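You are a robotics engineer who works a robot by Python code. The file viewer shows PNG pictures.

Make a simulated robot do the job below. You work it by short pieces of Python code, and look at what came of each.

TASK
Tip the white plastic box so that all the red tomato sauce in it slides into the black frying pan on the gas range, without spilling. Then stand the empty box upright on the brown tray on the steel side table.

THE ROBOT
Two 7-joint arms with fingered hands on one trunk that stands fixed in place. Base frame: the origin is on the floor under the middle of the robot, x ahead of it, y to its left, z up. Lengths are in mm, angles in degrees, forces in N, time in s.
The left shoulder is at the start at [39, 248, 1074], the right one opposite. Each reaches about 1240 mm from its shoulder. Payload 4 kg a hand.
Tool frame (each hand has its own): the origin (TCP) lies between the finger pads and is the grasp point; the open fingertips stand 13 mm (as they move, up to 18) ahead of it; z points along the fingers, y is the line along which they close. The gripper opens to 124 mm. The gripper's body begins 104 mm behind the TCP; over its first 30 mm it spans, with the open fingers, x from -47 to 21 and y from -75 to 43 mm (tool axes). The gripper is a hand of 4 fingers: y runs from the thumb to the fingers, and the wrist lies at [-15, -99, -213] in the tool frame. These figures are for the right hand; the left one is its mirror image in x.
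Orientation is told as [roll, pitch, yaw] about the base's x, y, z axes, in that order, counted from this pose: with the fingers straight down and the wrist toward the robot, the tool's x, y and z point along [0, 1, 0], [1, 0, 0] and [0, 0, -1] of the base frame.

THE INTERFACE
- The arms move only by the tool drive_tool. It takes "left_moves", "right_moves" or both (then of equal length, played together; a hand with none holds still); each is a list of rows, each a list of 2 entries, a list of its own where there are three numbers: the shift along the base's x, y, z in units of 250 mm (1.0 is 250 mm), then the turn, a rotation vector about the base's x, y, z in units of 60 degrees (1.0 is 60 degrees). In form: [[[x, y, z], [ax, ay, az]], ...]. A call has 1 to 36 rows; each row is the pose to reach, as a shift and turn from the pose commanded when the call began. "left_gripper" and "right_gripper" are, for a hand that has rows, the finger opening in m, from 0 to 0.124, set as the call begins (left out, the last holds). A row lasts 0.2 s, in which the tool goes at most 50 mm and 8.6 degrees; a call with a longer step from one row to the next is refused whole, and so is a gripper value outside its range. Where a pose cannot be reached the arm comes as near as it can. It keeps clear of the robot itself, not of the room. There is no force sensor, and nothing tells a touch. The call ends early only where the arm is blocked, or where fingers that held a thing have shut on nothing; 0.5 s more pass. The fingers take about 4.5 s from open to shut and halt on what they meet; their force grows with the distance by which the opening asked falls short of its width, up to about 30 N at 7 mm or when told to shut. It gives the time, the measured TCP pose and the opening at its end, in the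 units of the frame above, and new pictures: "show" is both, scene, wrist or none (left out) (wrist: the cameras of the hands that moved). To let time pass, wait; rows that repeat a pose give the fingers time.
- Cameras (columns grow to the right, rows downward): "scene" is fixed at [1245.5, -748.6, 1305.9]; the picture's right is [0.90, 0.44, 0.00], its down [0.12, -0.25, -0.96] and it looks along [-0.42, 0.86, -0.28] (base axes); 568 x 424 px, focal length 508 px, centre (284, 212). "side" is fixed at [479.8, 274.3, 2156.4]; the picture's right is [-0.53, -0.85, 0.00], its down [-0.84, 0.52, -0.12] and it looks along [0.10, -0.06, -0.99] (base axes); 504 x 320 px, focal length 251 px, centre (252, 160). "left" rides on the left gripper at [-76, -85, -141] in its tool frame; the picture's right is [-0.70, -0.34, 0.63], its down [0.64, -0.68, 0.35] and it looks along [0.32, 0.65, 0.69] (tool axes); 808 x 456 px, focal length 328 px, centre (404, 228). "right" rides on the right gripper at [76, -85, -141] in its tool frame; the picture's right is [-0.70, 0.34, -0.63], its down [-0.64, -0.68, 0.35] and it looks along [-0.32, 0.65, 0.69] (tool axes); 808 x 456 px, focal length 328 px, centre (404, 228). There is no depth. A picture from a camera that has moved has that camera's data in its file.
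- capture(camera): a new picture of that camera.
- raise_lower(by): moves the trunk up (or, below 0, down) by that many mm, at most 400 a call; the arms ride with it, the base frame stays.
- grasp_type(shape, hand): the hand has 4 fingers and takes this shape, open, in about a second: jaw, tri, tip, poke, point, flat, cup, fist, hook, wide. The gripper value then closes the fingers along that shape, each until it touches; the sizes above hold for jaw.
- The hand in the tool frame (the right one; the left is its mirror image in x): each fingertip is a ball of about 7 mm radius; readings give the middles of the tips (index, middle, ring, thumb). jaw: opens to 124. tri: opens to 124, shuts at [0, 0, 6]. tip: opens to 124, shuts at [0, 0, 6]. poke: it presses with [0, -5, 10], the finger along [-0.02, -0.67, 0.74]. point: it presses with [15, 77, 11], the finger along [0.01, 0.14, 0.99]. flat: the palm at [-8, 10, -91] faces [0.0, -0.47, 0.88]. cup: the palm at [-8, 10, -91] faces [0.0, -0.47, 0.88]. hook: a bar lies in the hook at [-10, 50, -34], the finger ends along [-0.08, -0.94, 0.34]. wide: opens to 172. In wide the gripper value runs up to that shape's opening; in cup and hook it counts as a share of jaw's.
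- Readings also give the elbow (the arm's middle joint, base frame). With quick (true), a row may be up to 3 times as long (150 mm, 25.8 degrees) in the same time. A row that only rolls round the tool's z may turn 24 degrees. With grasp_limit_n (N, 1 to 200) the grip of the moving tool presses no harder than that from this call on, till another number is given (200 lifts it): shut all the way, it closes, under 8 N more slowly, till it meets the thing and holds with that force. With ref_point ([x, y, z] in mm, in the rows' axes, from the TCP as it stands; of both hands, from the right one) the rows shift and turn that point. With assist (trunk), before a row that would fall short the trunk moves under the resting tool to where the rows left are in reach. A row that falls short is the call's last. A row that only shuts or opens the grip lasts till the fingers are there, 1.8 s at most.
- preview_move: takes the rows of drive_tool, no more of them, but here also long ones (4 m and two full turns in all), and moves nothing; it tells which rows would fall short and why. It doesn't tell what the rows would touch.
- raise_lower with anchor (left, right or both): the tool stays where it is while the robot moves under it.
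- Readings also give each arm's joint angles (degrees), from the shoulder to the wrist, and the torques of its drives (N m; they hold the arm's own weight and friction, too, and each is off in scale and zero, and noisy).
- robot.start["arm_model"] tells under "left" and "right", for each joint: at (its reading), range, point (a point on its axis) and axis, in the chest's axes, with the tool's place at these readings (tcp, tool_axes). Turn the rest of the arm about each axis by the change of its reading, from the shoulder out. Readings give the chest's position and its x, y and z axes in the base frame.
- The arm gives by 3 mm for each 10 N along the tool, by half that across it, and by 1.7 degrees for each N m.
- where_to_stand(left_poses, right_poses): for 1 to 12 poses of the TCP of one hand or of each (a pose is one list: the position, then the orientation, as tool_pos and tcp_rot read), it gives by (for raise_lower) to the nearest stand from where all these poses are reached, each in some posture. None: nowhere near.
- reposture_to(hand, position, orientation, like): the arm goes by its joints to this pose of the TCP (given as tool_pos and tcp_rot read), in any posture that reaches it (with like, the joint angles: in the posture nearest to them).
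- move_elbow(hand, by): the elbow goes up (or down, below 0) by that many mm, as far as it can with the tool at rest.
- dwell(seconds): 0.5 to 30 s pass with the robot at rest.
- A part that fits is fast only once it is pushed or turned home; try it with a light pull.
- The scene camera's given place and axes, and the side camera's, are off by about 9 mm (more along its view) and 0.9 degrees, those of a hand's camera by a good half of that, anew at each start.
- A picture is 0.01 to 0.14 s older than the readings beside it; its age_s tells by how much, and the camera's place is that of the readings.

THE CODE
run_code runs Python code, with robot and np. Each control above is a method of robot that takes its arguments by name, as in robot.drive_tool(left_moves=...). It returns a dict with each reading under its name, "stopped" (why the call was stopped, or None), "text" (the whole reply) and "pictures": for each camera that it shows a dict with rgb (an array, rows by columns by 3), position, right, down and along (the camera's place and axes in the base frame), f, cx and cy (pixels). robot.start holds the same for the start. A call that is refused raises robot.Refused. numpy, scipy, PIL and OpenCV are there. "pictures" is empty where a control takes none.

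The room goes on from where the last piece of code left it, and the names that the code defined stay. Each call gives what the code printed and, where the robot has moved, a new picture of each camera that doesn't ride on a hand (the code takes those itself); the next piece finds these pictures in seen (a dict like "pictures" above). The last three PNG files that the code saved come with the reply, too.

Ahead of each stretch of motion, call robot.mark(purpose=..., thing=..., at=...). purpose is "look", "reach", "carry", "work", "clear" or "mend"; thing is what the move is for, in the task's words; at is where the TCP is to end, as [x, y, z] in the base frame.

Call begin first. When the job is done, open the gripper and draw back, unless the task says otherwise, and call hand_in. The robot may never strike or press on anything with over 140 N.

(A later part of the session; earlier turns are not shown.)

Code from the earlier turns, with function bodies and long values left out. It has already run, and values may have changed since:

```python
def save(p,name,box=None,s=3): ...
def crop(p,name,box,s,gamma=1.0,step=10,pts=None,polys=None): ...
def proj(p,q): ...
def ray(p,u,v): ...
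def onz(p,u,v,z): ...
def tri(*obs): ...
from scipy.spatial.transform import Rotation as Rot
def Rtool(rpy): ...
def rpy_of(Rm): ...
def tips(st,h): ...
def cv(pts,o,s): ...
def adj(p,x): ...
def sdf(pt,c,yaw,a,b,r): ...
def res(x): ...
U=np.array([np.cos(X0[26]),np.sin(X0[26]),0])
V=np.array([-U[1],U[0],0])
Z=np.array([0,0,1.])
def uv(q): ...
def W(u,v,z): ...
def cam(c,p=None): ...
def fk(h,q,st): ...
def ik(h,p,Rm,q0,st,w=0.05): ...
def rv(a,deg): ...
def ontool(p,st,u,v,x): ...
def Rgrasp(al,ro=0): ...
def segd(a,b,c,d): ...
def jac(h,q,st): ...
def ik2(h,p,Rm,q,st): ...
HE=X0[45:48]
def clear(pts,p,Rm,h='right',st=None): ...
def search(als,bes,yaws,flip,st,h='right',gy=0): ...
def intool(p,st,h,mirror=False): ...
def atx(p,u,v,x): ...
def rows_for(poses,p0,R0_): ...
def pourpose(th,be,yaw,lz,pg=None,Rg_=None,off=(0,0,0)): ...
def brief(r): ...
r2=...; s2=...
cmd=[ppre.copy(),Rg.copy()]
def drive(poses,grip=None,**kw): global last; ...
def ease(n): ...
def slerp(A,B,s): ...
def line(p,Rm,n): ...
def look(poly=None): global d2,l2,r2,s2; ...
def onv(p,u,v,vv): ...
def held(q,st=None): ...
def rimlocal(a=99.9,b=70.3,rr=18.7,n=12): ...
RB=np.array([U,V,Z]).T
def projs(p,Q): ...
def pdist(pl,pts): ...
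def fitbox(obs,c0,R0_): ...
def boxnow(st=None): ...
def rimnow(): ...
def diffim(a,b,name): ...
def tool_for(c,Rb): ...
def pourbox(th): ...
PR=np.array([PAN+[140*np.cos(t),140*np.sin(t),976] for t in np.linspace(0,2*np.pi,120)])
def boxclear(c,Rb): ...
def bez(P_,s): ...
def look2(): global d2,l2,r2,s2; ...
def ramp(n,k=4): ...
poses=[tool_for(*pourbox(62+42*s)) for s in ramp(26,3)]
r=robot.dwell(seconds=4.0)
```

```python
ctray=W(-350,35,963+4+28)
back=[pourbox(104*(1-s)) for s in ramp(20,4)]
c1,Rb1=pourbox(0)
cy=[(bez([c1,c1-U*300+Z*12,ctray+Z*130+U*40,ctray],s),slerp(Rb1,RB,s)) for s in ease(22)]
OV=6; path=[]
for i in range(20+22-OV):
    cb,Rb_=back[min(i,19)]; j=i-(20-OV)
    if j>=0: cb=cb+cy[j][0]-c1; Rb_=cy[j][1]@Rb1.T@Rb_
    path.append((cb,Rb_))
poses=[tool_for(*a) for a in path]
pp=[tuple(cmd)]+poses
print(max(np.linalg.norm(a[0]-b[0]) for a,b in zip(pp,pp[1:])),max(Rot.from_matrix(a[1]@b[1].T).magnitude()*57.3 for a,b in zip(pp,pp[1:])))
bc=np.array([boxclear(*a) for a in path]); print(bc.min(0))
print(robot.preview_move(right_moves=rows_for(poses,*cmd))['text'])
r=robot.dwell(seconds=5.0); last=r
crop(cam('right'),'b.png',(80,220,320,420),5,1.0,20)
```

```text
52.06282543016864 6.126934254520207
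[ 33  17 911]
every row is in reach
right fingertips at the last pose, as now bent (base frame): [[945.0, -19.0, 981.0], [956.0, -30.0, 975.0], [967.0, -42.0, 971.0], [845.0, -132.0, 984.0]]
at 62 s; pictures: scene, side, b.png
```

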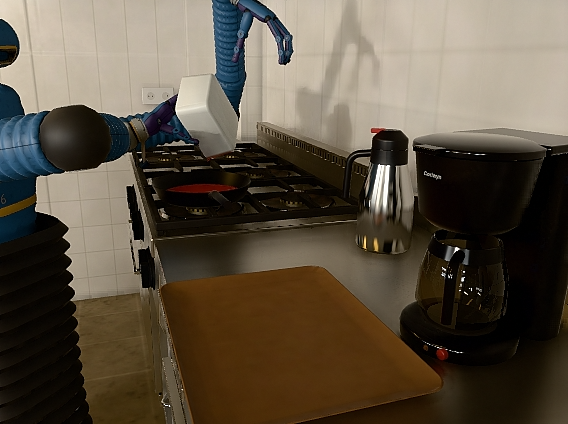

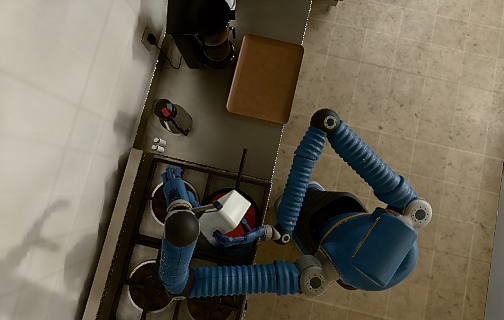

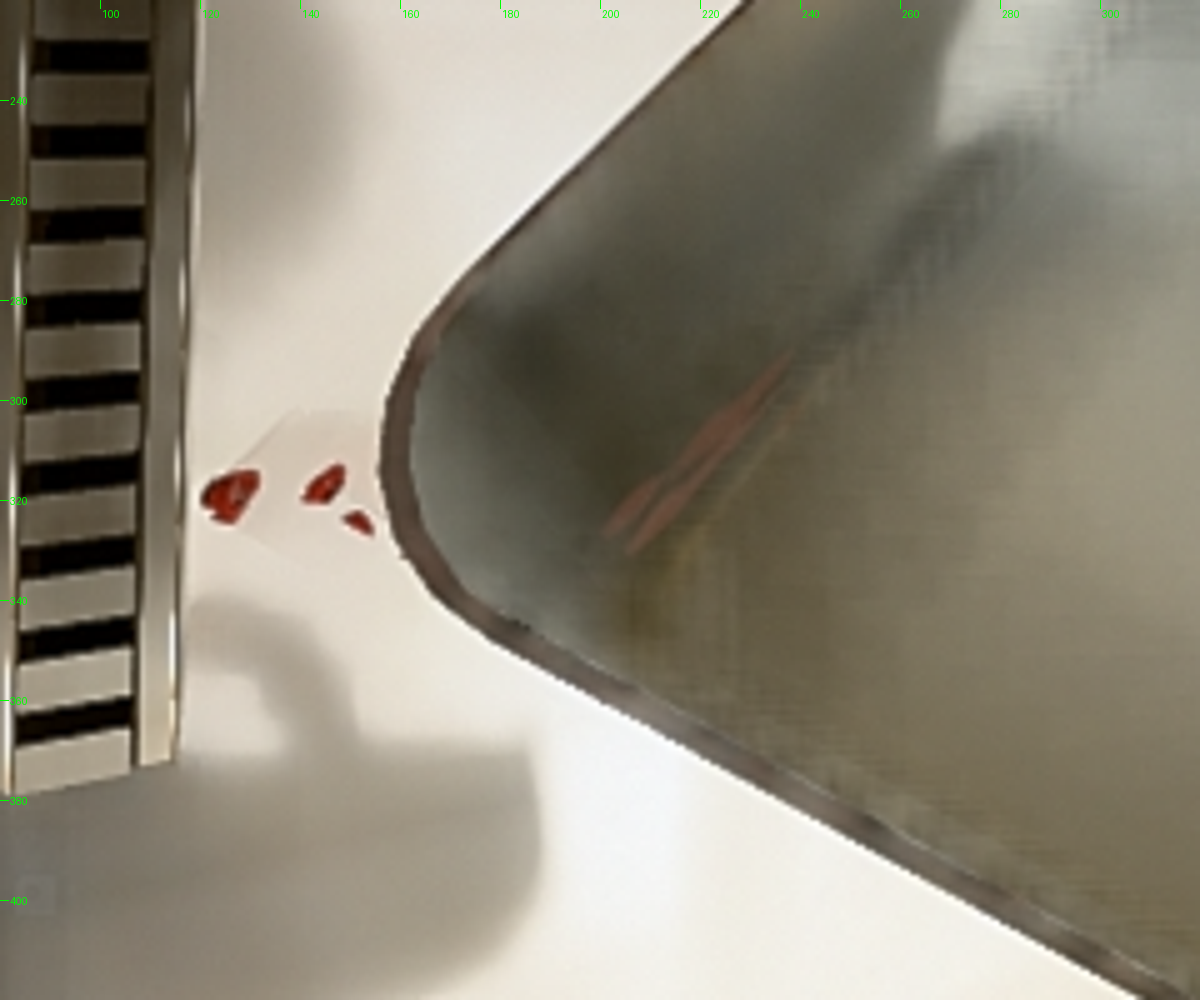

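```python
NB,NC,OV=18,24,6
back=[pourbox(104*(1-s)) for s in ramp(NB,4)]
cy=[(bez([c1,c1-U*260+Z*50,ctray+Z*140+U*60,ctray],s),slerp(Rb1,RB,s)) for s in ramp(NC,8)]
path=[]
for i in range(NB+NC-OV):
    cb,Rb_=back[min(i,NB-1)]; j=i-(NB-OV)
    if j>=0: cb=cb+cy[j][0]-c1; Rb_=cy[j][1]@Rb1.T@Rb_
    path.append((cb,Rb_))
poses=[tool_for(*a) for a in path]; pp=[tuple(cmd)]+poses
ms=max(np.linalg.norm(a[0]-b[0]) for a,b in zip(pp,pp[1:]));ma=max(Rot.from_matrix(a[1]@b[1].T).magnitude()*57.3 for a,b in zip(pp,pp[1:]))
bc=np.array([boxclear(*a) for a in path]).min(0); pv=robot.preview_move(right_moves=rows_for(poses,*cmd))['text']; print(ms,ma,bc,pv)
if ms<49 and ma<8.4 and bc[1]>=27 and bc[0]>=27 and pv.startswith('every'):
    robot.mark(purpose='carry',thing='empty white plastic box',at=tool_for(W(-350,35,967),RB)[0].round(0).tolist())
    r=drive(poses); brief(r)
    r2=cam('right'); l2=cam('left'); s2=cam('scene'); d2=cam('side'); pl=[rimnow()]
    crop(r2,'a.png',(0,0,808,456),1.7,0.7,20,polys=pl)
    crop(s2,'b.png',(200,190,380,370),6,0.7,10,polys=pl)
    crop(l2,'c.png',(408,0,808,456),2.5,0.7,20,polys=pl)
```

```text
47.32245575393309 6.938889488388456 [ 38  36 911] every row is in reach
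right fingertips at the last pose, as now bent (base frame): [[945.0, -19.0, 981.0], [956.0, -30.0, 975.0], [967.0, -42.0, 971.0], [845.0, -132.0, 984.0]]
stopped None
t 69.4
right_tool_pos [892.7, -81.9, 979.1]
right_tcp_rot [18.9, 3.2, 46.2]
right_opening 142.8
right_fingertips [[8.0, 80.6, -3.9], [-9.2, 80.8, -2.1], [-26.3, 80.0, -4.1], [1.0, -70.3, 0.7]]
right_joint angles [98.5, 30.6, -77.2, 71.3, 105.7, -69.5, -0.4]
right_joint torques [50.95, -0.63, 18.48, -4.07, 0.52, 1.02, -0.7]
right_elbow [505.8, -480.8, 1087.0]
chest position [5.6, 1.6, 1079.7]
at 69 s; pictures: scene, side, a.png, b.png, c.png
```

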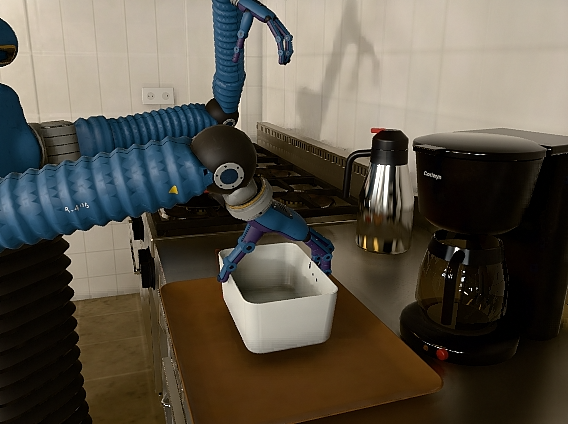

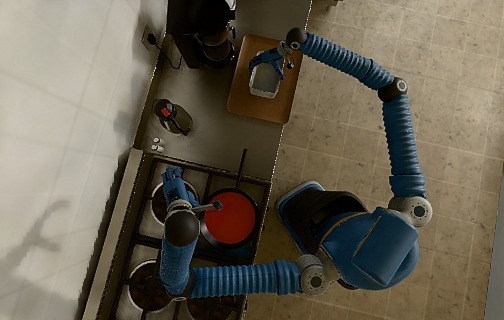

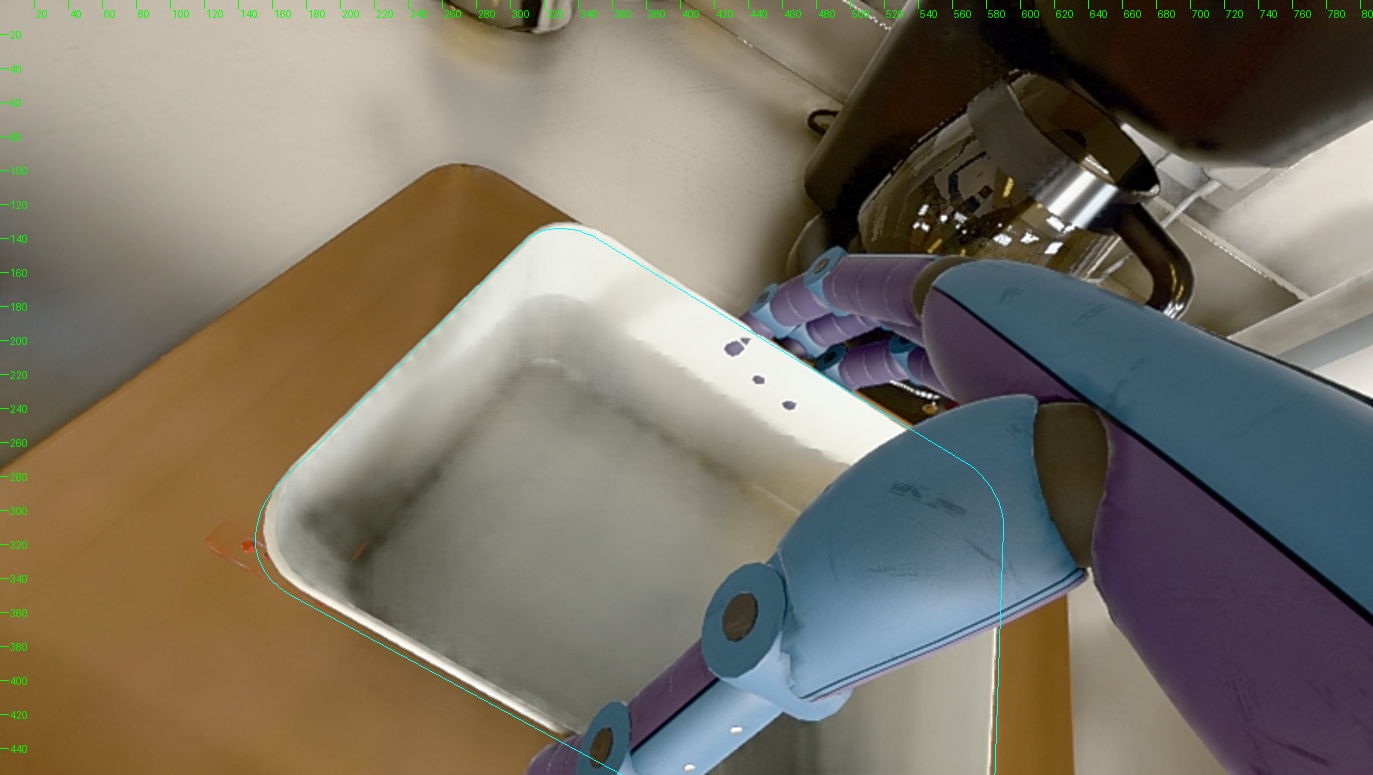

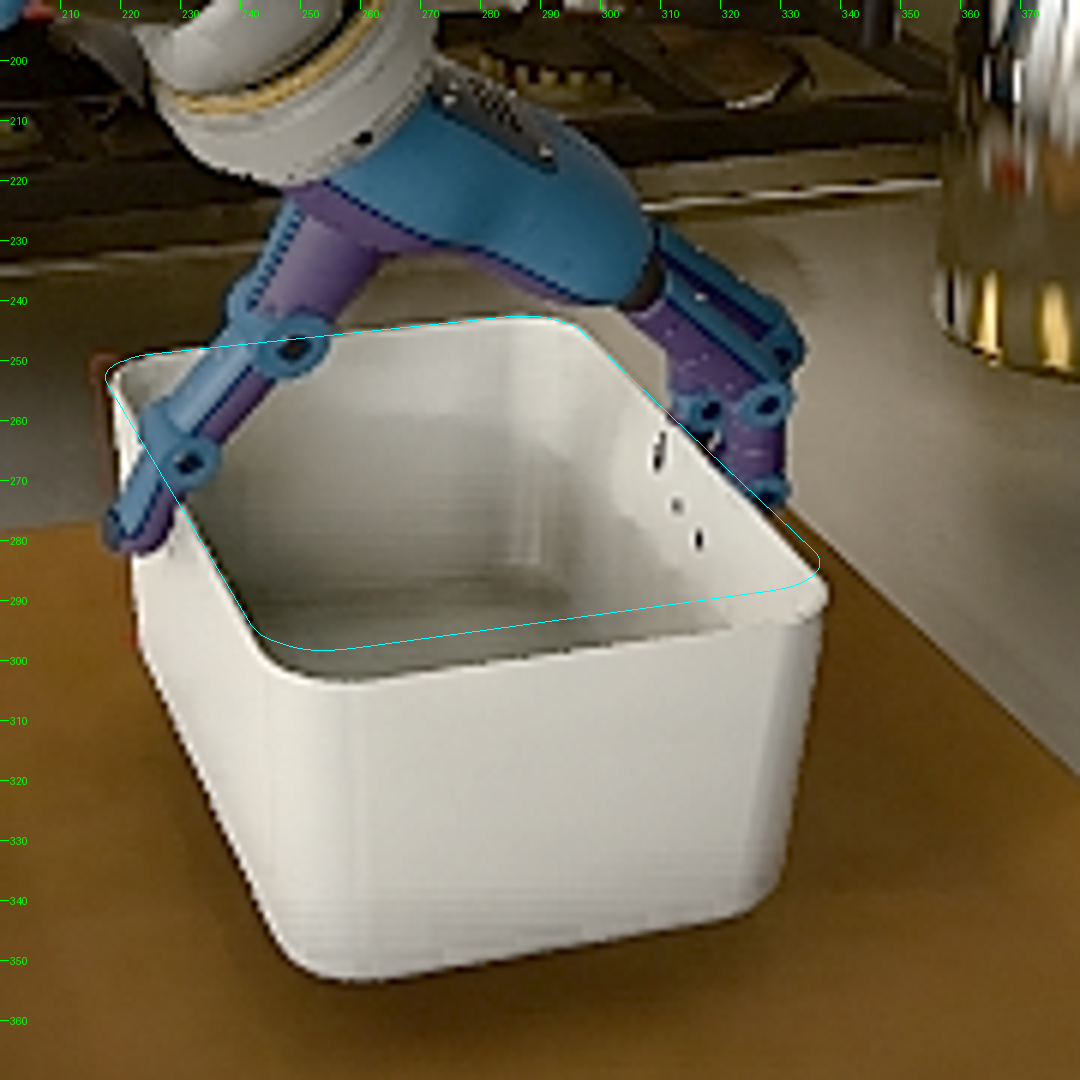

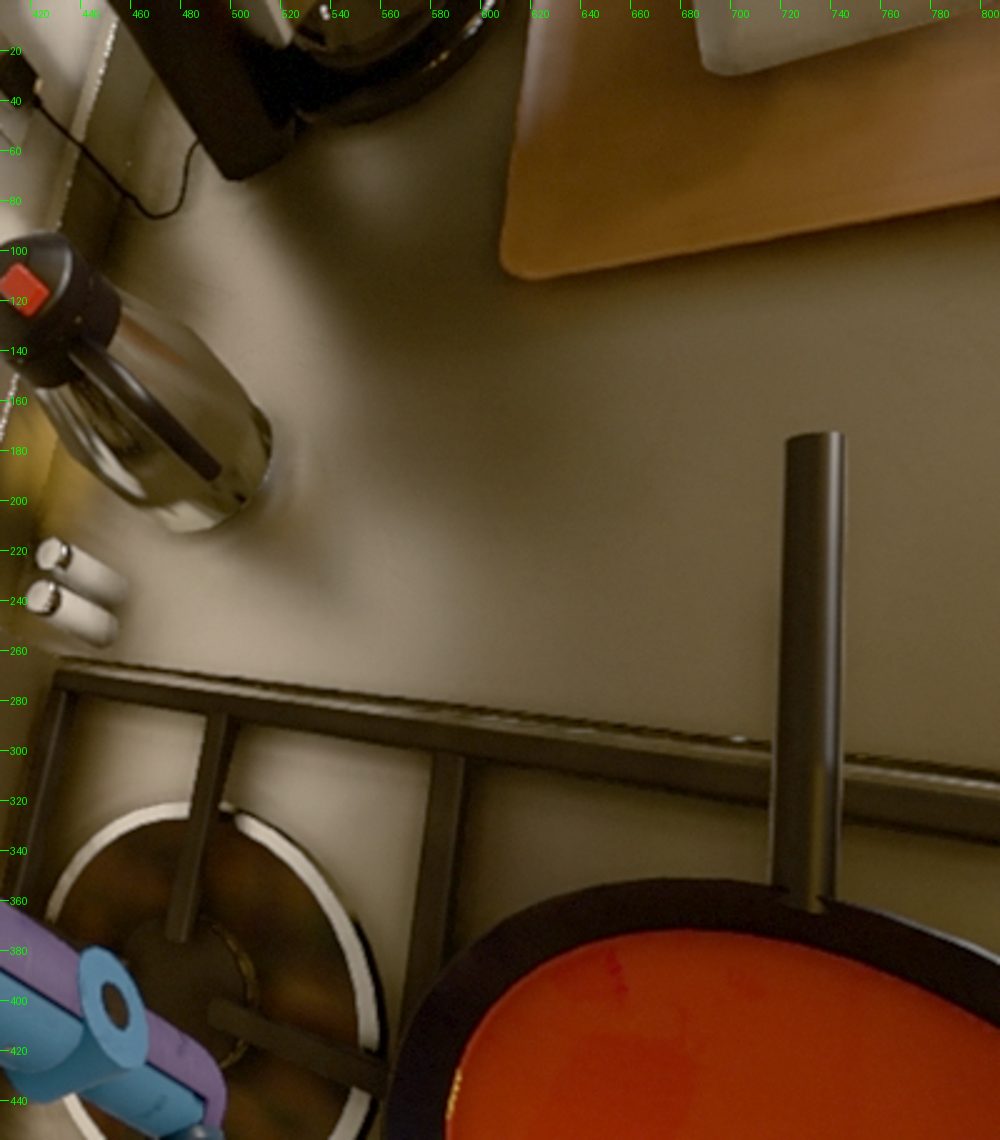

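```python
obs=[(r2,cv([(560,222),(600,232),(700,295),(900,419),(525,233),(400,360),(290,468),(263,522),(285,577),(400,645),(540,722),(998,650),(996,750)],(0,0),1.7)),
(s2,cv([(110,380),(140,358),(400,331),(530,317),(575,326),(640,385),(810,560),(828,592),(800,616),(600,648),(340,686),(280,673),(250,645),(215,575)],(200,190),6))]
c0,Rb0_=boxnow()
c,Rb,e=fitbox(obs,c0,Rb0_); print(uv(c),Rot.from_matrix(RB.T@Rb).as_rotvec(degrees=True),e)
cS,RbS,e=fitbox(obs[1:],c0,Rb0_); print(uv(cS),Rot.from_matrix(RB.T@RbS).as_rotvec(degrees=True),e)
cR,RbR,e=fitbox(obs[:1],c0,Rb0_); print(uv(cR),Rot.from_matrix(RB.T@RbR).as_rotvec(degrees=True),e)
Rt_=Rtool(last['right_tcp_rot']); boxT=(Rt_.T@(c-last['right_tool_pos']),Rt_.T@Rb)
p,Rm=tool_for(W(-350,35,966),RB); print(p,rpy_of(Rm))
if abs(p[2]-953)<4 and Rot.from_matrix(Rm@cmd[1].T).magnitude()<.08:
    r=drive(line(p,Rm,7)); brief(r)
    r2=cam('right'); s2=cam('scene'); pl=[rimnow()]
    crop(r2,'a.png',(0,0,808,456),1.7,0.7,20,polys=pl)
    crop(s2,'b.png',(200,200,380,380),6,0.7,10,polys=pl)
```

```text
[-350.66   34.23  993.89] [-0.2  -1.48 -0.43] 1.7557073098861675
[-355.94   35.34  992.3 ] [-0.26 -1.89  0.08] 0.17410031759840106
[-350.01   33.7   994.97] [ 0.17 -0.87  0.15] 0.782328874780671
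[891.91 -82.39 950.97] [17.43  3.44 46.55]
stopped None
t 71.3
right_tool_pos [892.3, -81.1, 956.8]
right_tcp_rot [17.7, 3.6, 46.7]
right_opening 142.8
right_fingertips [[8.7, 79.8, -2.6], [-9.2, 80.8, -2.1], [-24.8, 80.2, -4.3], [0.9, -70.9, -0.3]]
right_joint angles [97.1, 30.6, -77.5, 72.0, 104.0, -68.6, -1.2]
right_joint torques [39.98, -0.57, 11.52, -4.97, -0.79, 0.46, -1.03]
right_elbow [504.4, -479.9, 1073.7]
chest position [4.6, 2.4, 1079.5]
at 71 s; pictures: scene, side, a.png, b.png
```

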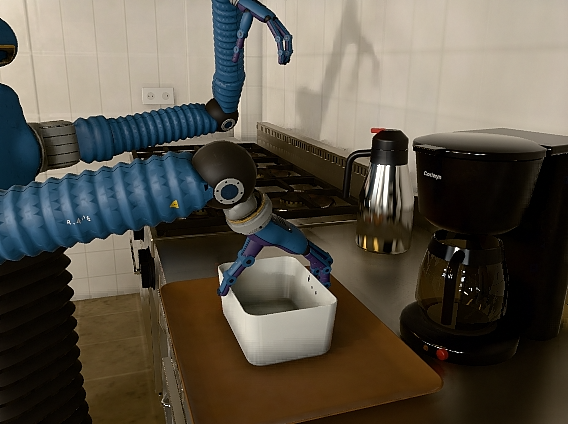

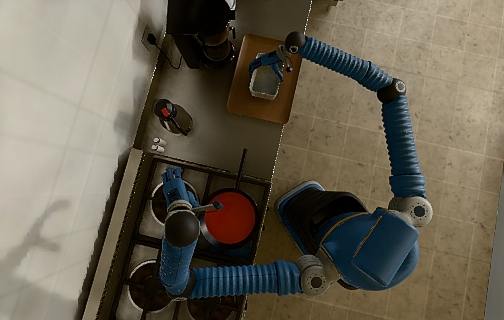

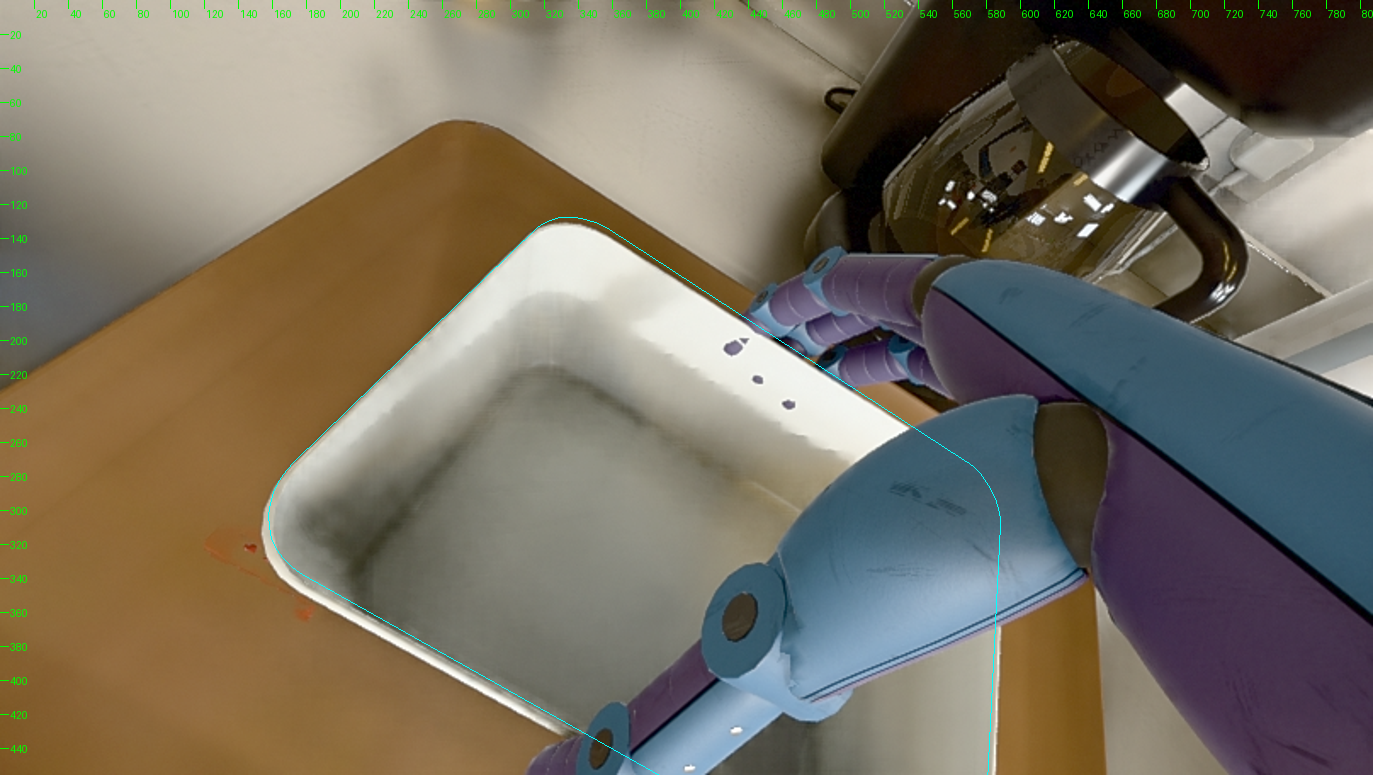

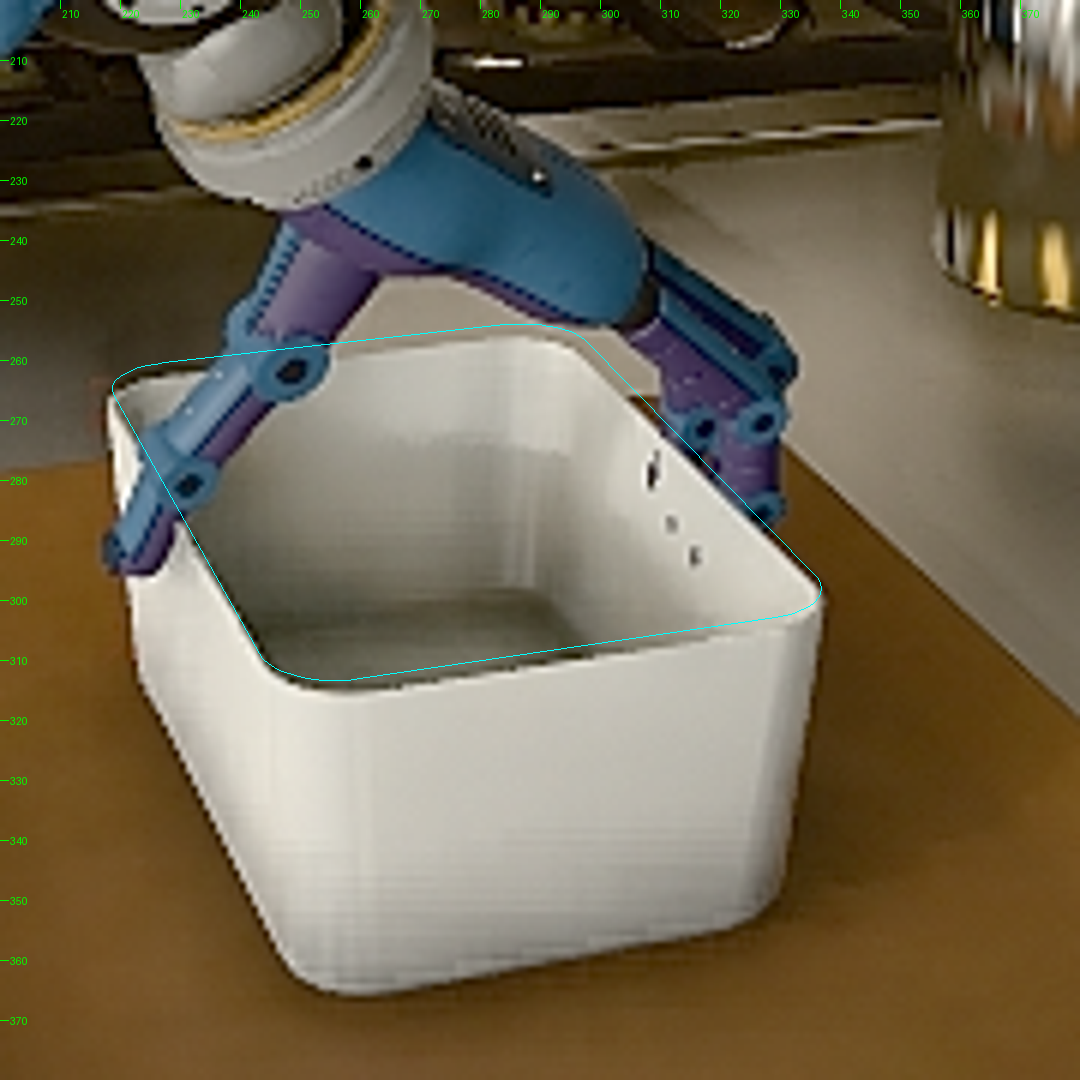

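```python
pend=cmd[0]+Z*190+V*110
robot.mark(purpose='clear',thing='empty white plastic box',at=pend.round(0).tolist())
r=drive(line(cmd[0]+Z*7,cmd[1],7),grip=0.170); brief(r)
if r['right_opening']>162:
    p0_=cmd[0].copy()
    r=drive([(bez([p0_,p0_+Z*130,pend],s),cmd[1]) for s in ease(11)]); brief(r)
r2=cam('right'); s2=cam('scene'); d2=cam('side')
crop(r2,'a.png',(0,0,808,456),1.7,0.7,20)
crop(s2,'b.png',(120,130,460,424),3.5,0.6,20,pts=[HE],polys=[PR])
crop(d2,'c.png',(140,20,330,280),4.5,0.6,20,pts=[HE],polys=[PR])
```

```text
stopped None
t 74.1
right_tool_pos [891.0, -81.9, 960.5]
right_tcp_rot [17.6, 3.6, 46.6]
right_opening 170.4
right_fingertips [[7.3, 92.0, -12.1], [-9.3, 91.0, -10.4], [-26.1, 93.3, -15.5], [1.2, -90.6, -15.2]]
right_joint angles [97.2, 30.7, -77.3, 72.3, 103.8, -68.8, -0.9]
right_joint torques [49.79, -1.16, 18.8, -3.98, 0.47, 1.02, -0.76]
right_elbow [505.4, -482.9, 1077.7]
chest position [6.1, 1.6, 1077.8]
stopped None
t 76.6
right_tool_pos [813.9, -162.0, 1142.2]
right_tcp_rot [17.5, 3.5, 46.6]
right_opening 170.4
right_fingertips [[7.3, 92.0, -12.1], [-9.3, 91.0, -10.4], [-26.1, 93.3, -15.5], [1.2, -90.6, -15.2]]
right_joint angles [108.0, 39.1, -73.5, 79.6, 110.3, -80.0, 4.2]
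right_joint torques [44.39, -3.77, 17.52, -6.05, 0.6, 0.79, -0.75]
right_elbow [456.1, -546.3, 1156.6]
chest position [5.5, 0.4, 1077.4]
at 77 s; pictures: scene, side, a.png, b.png, c.png
```

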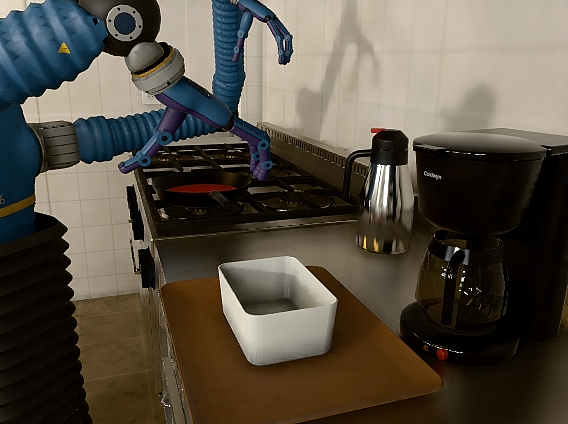

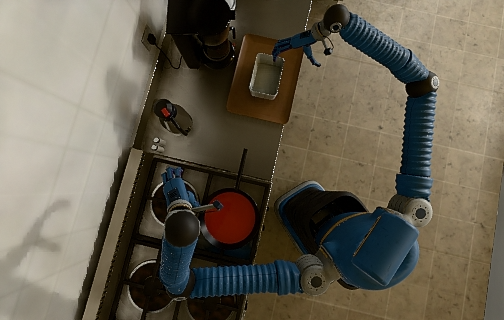

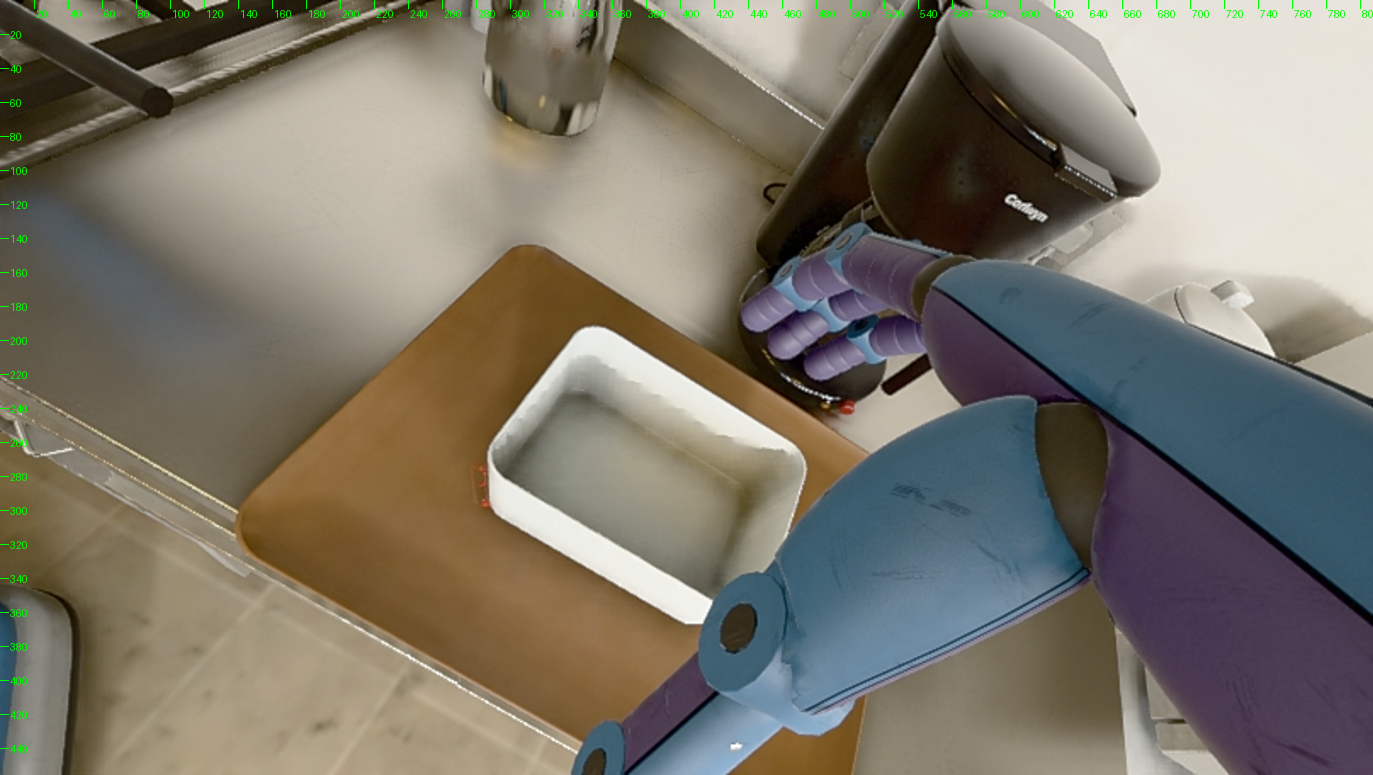

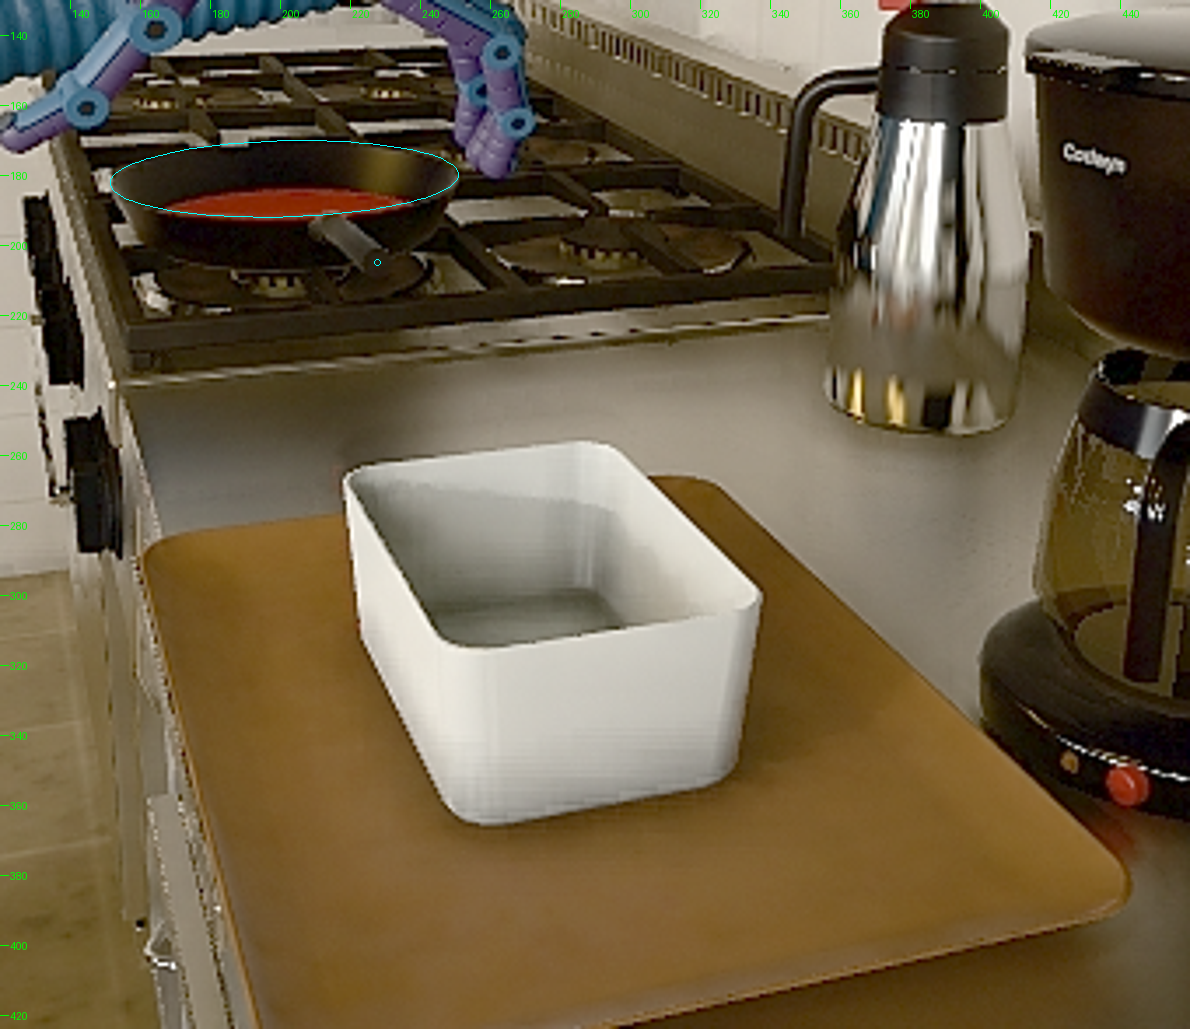

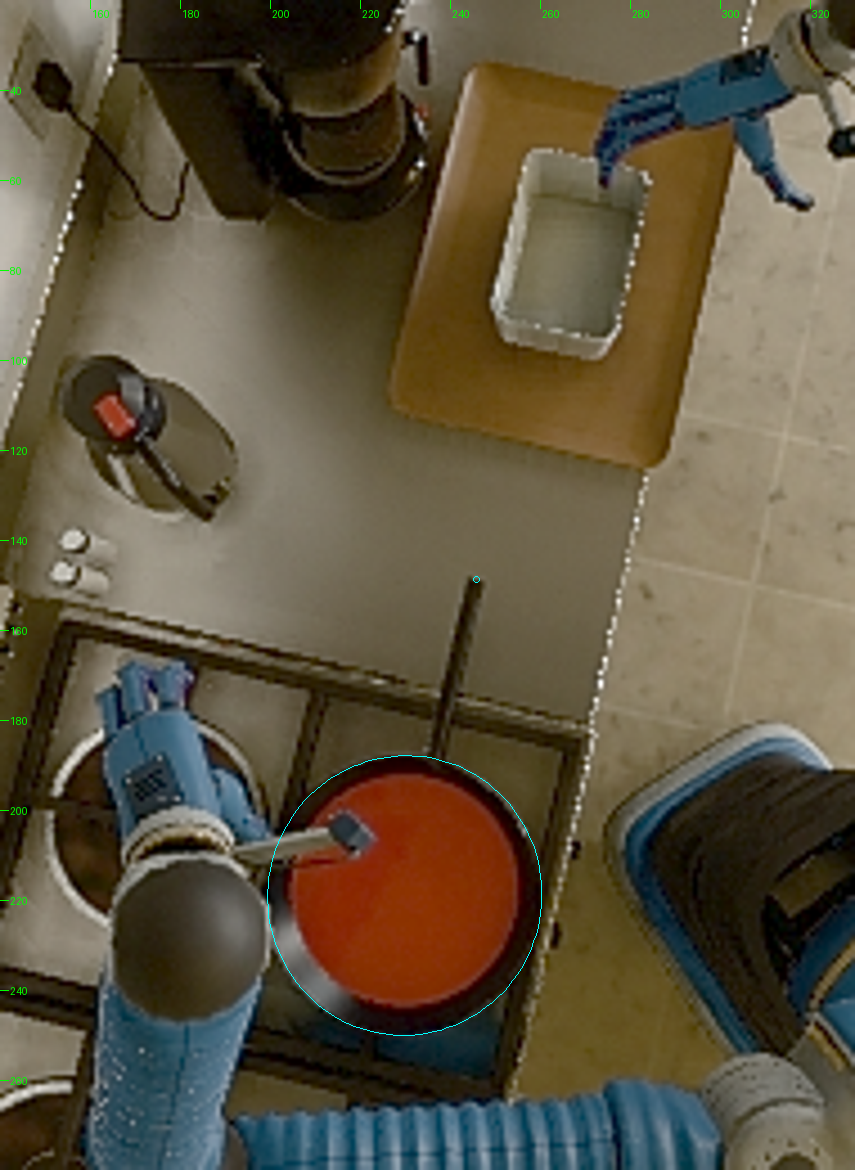

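Request:
hand_in()

```text
Handed in.
```

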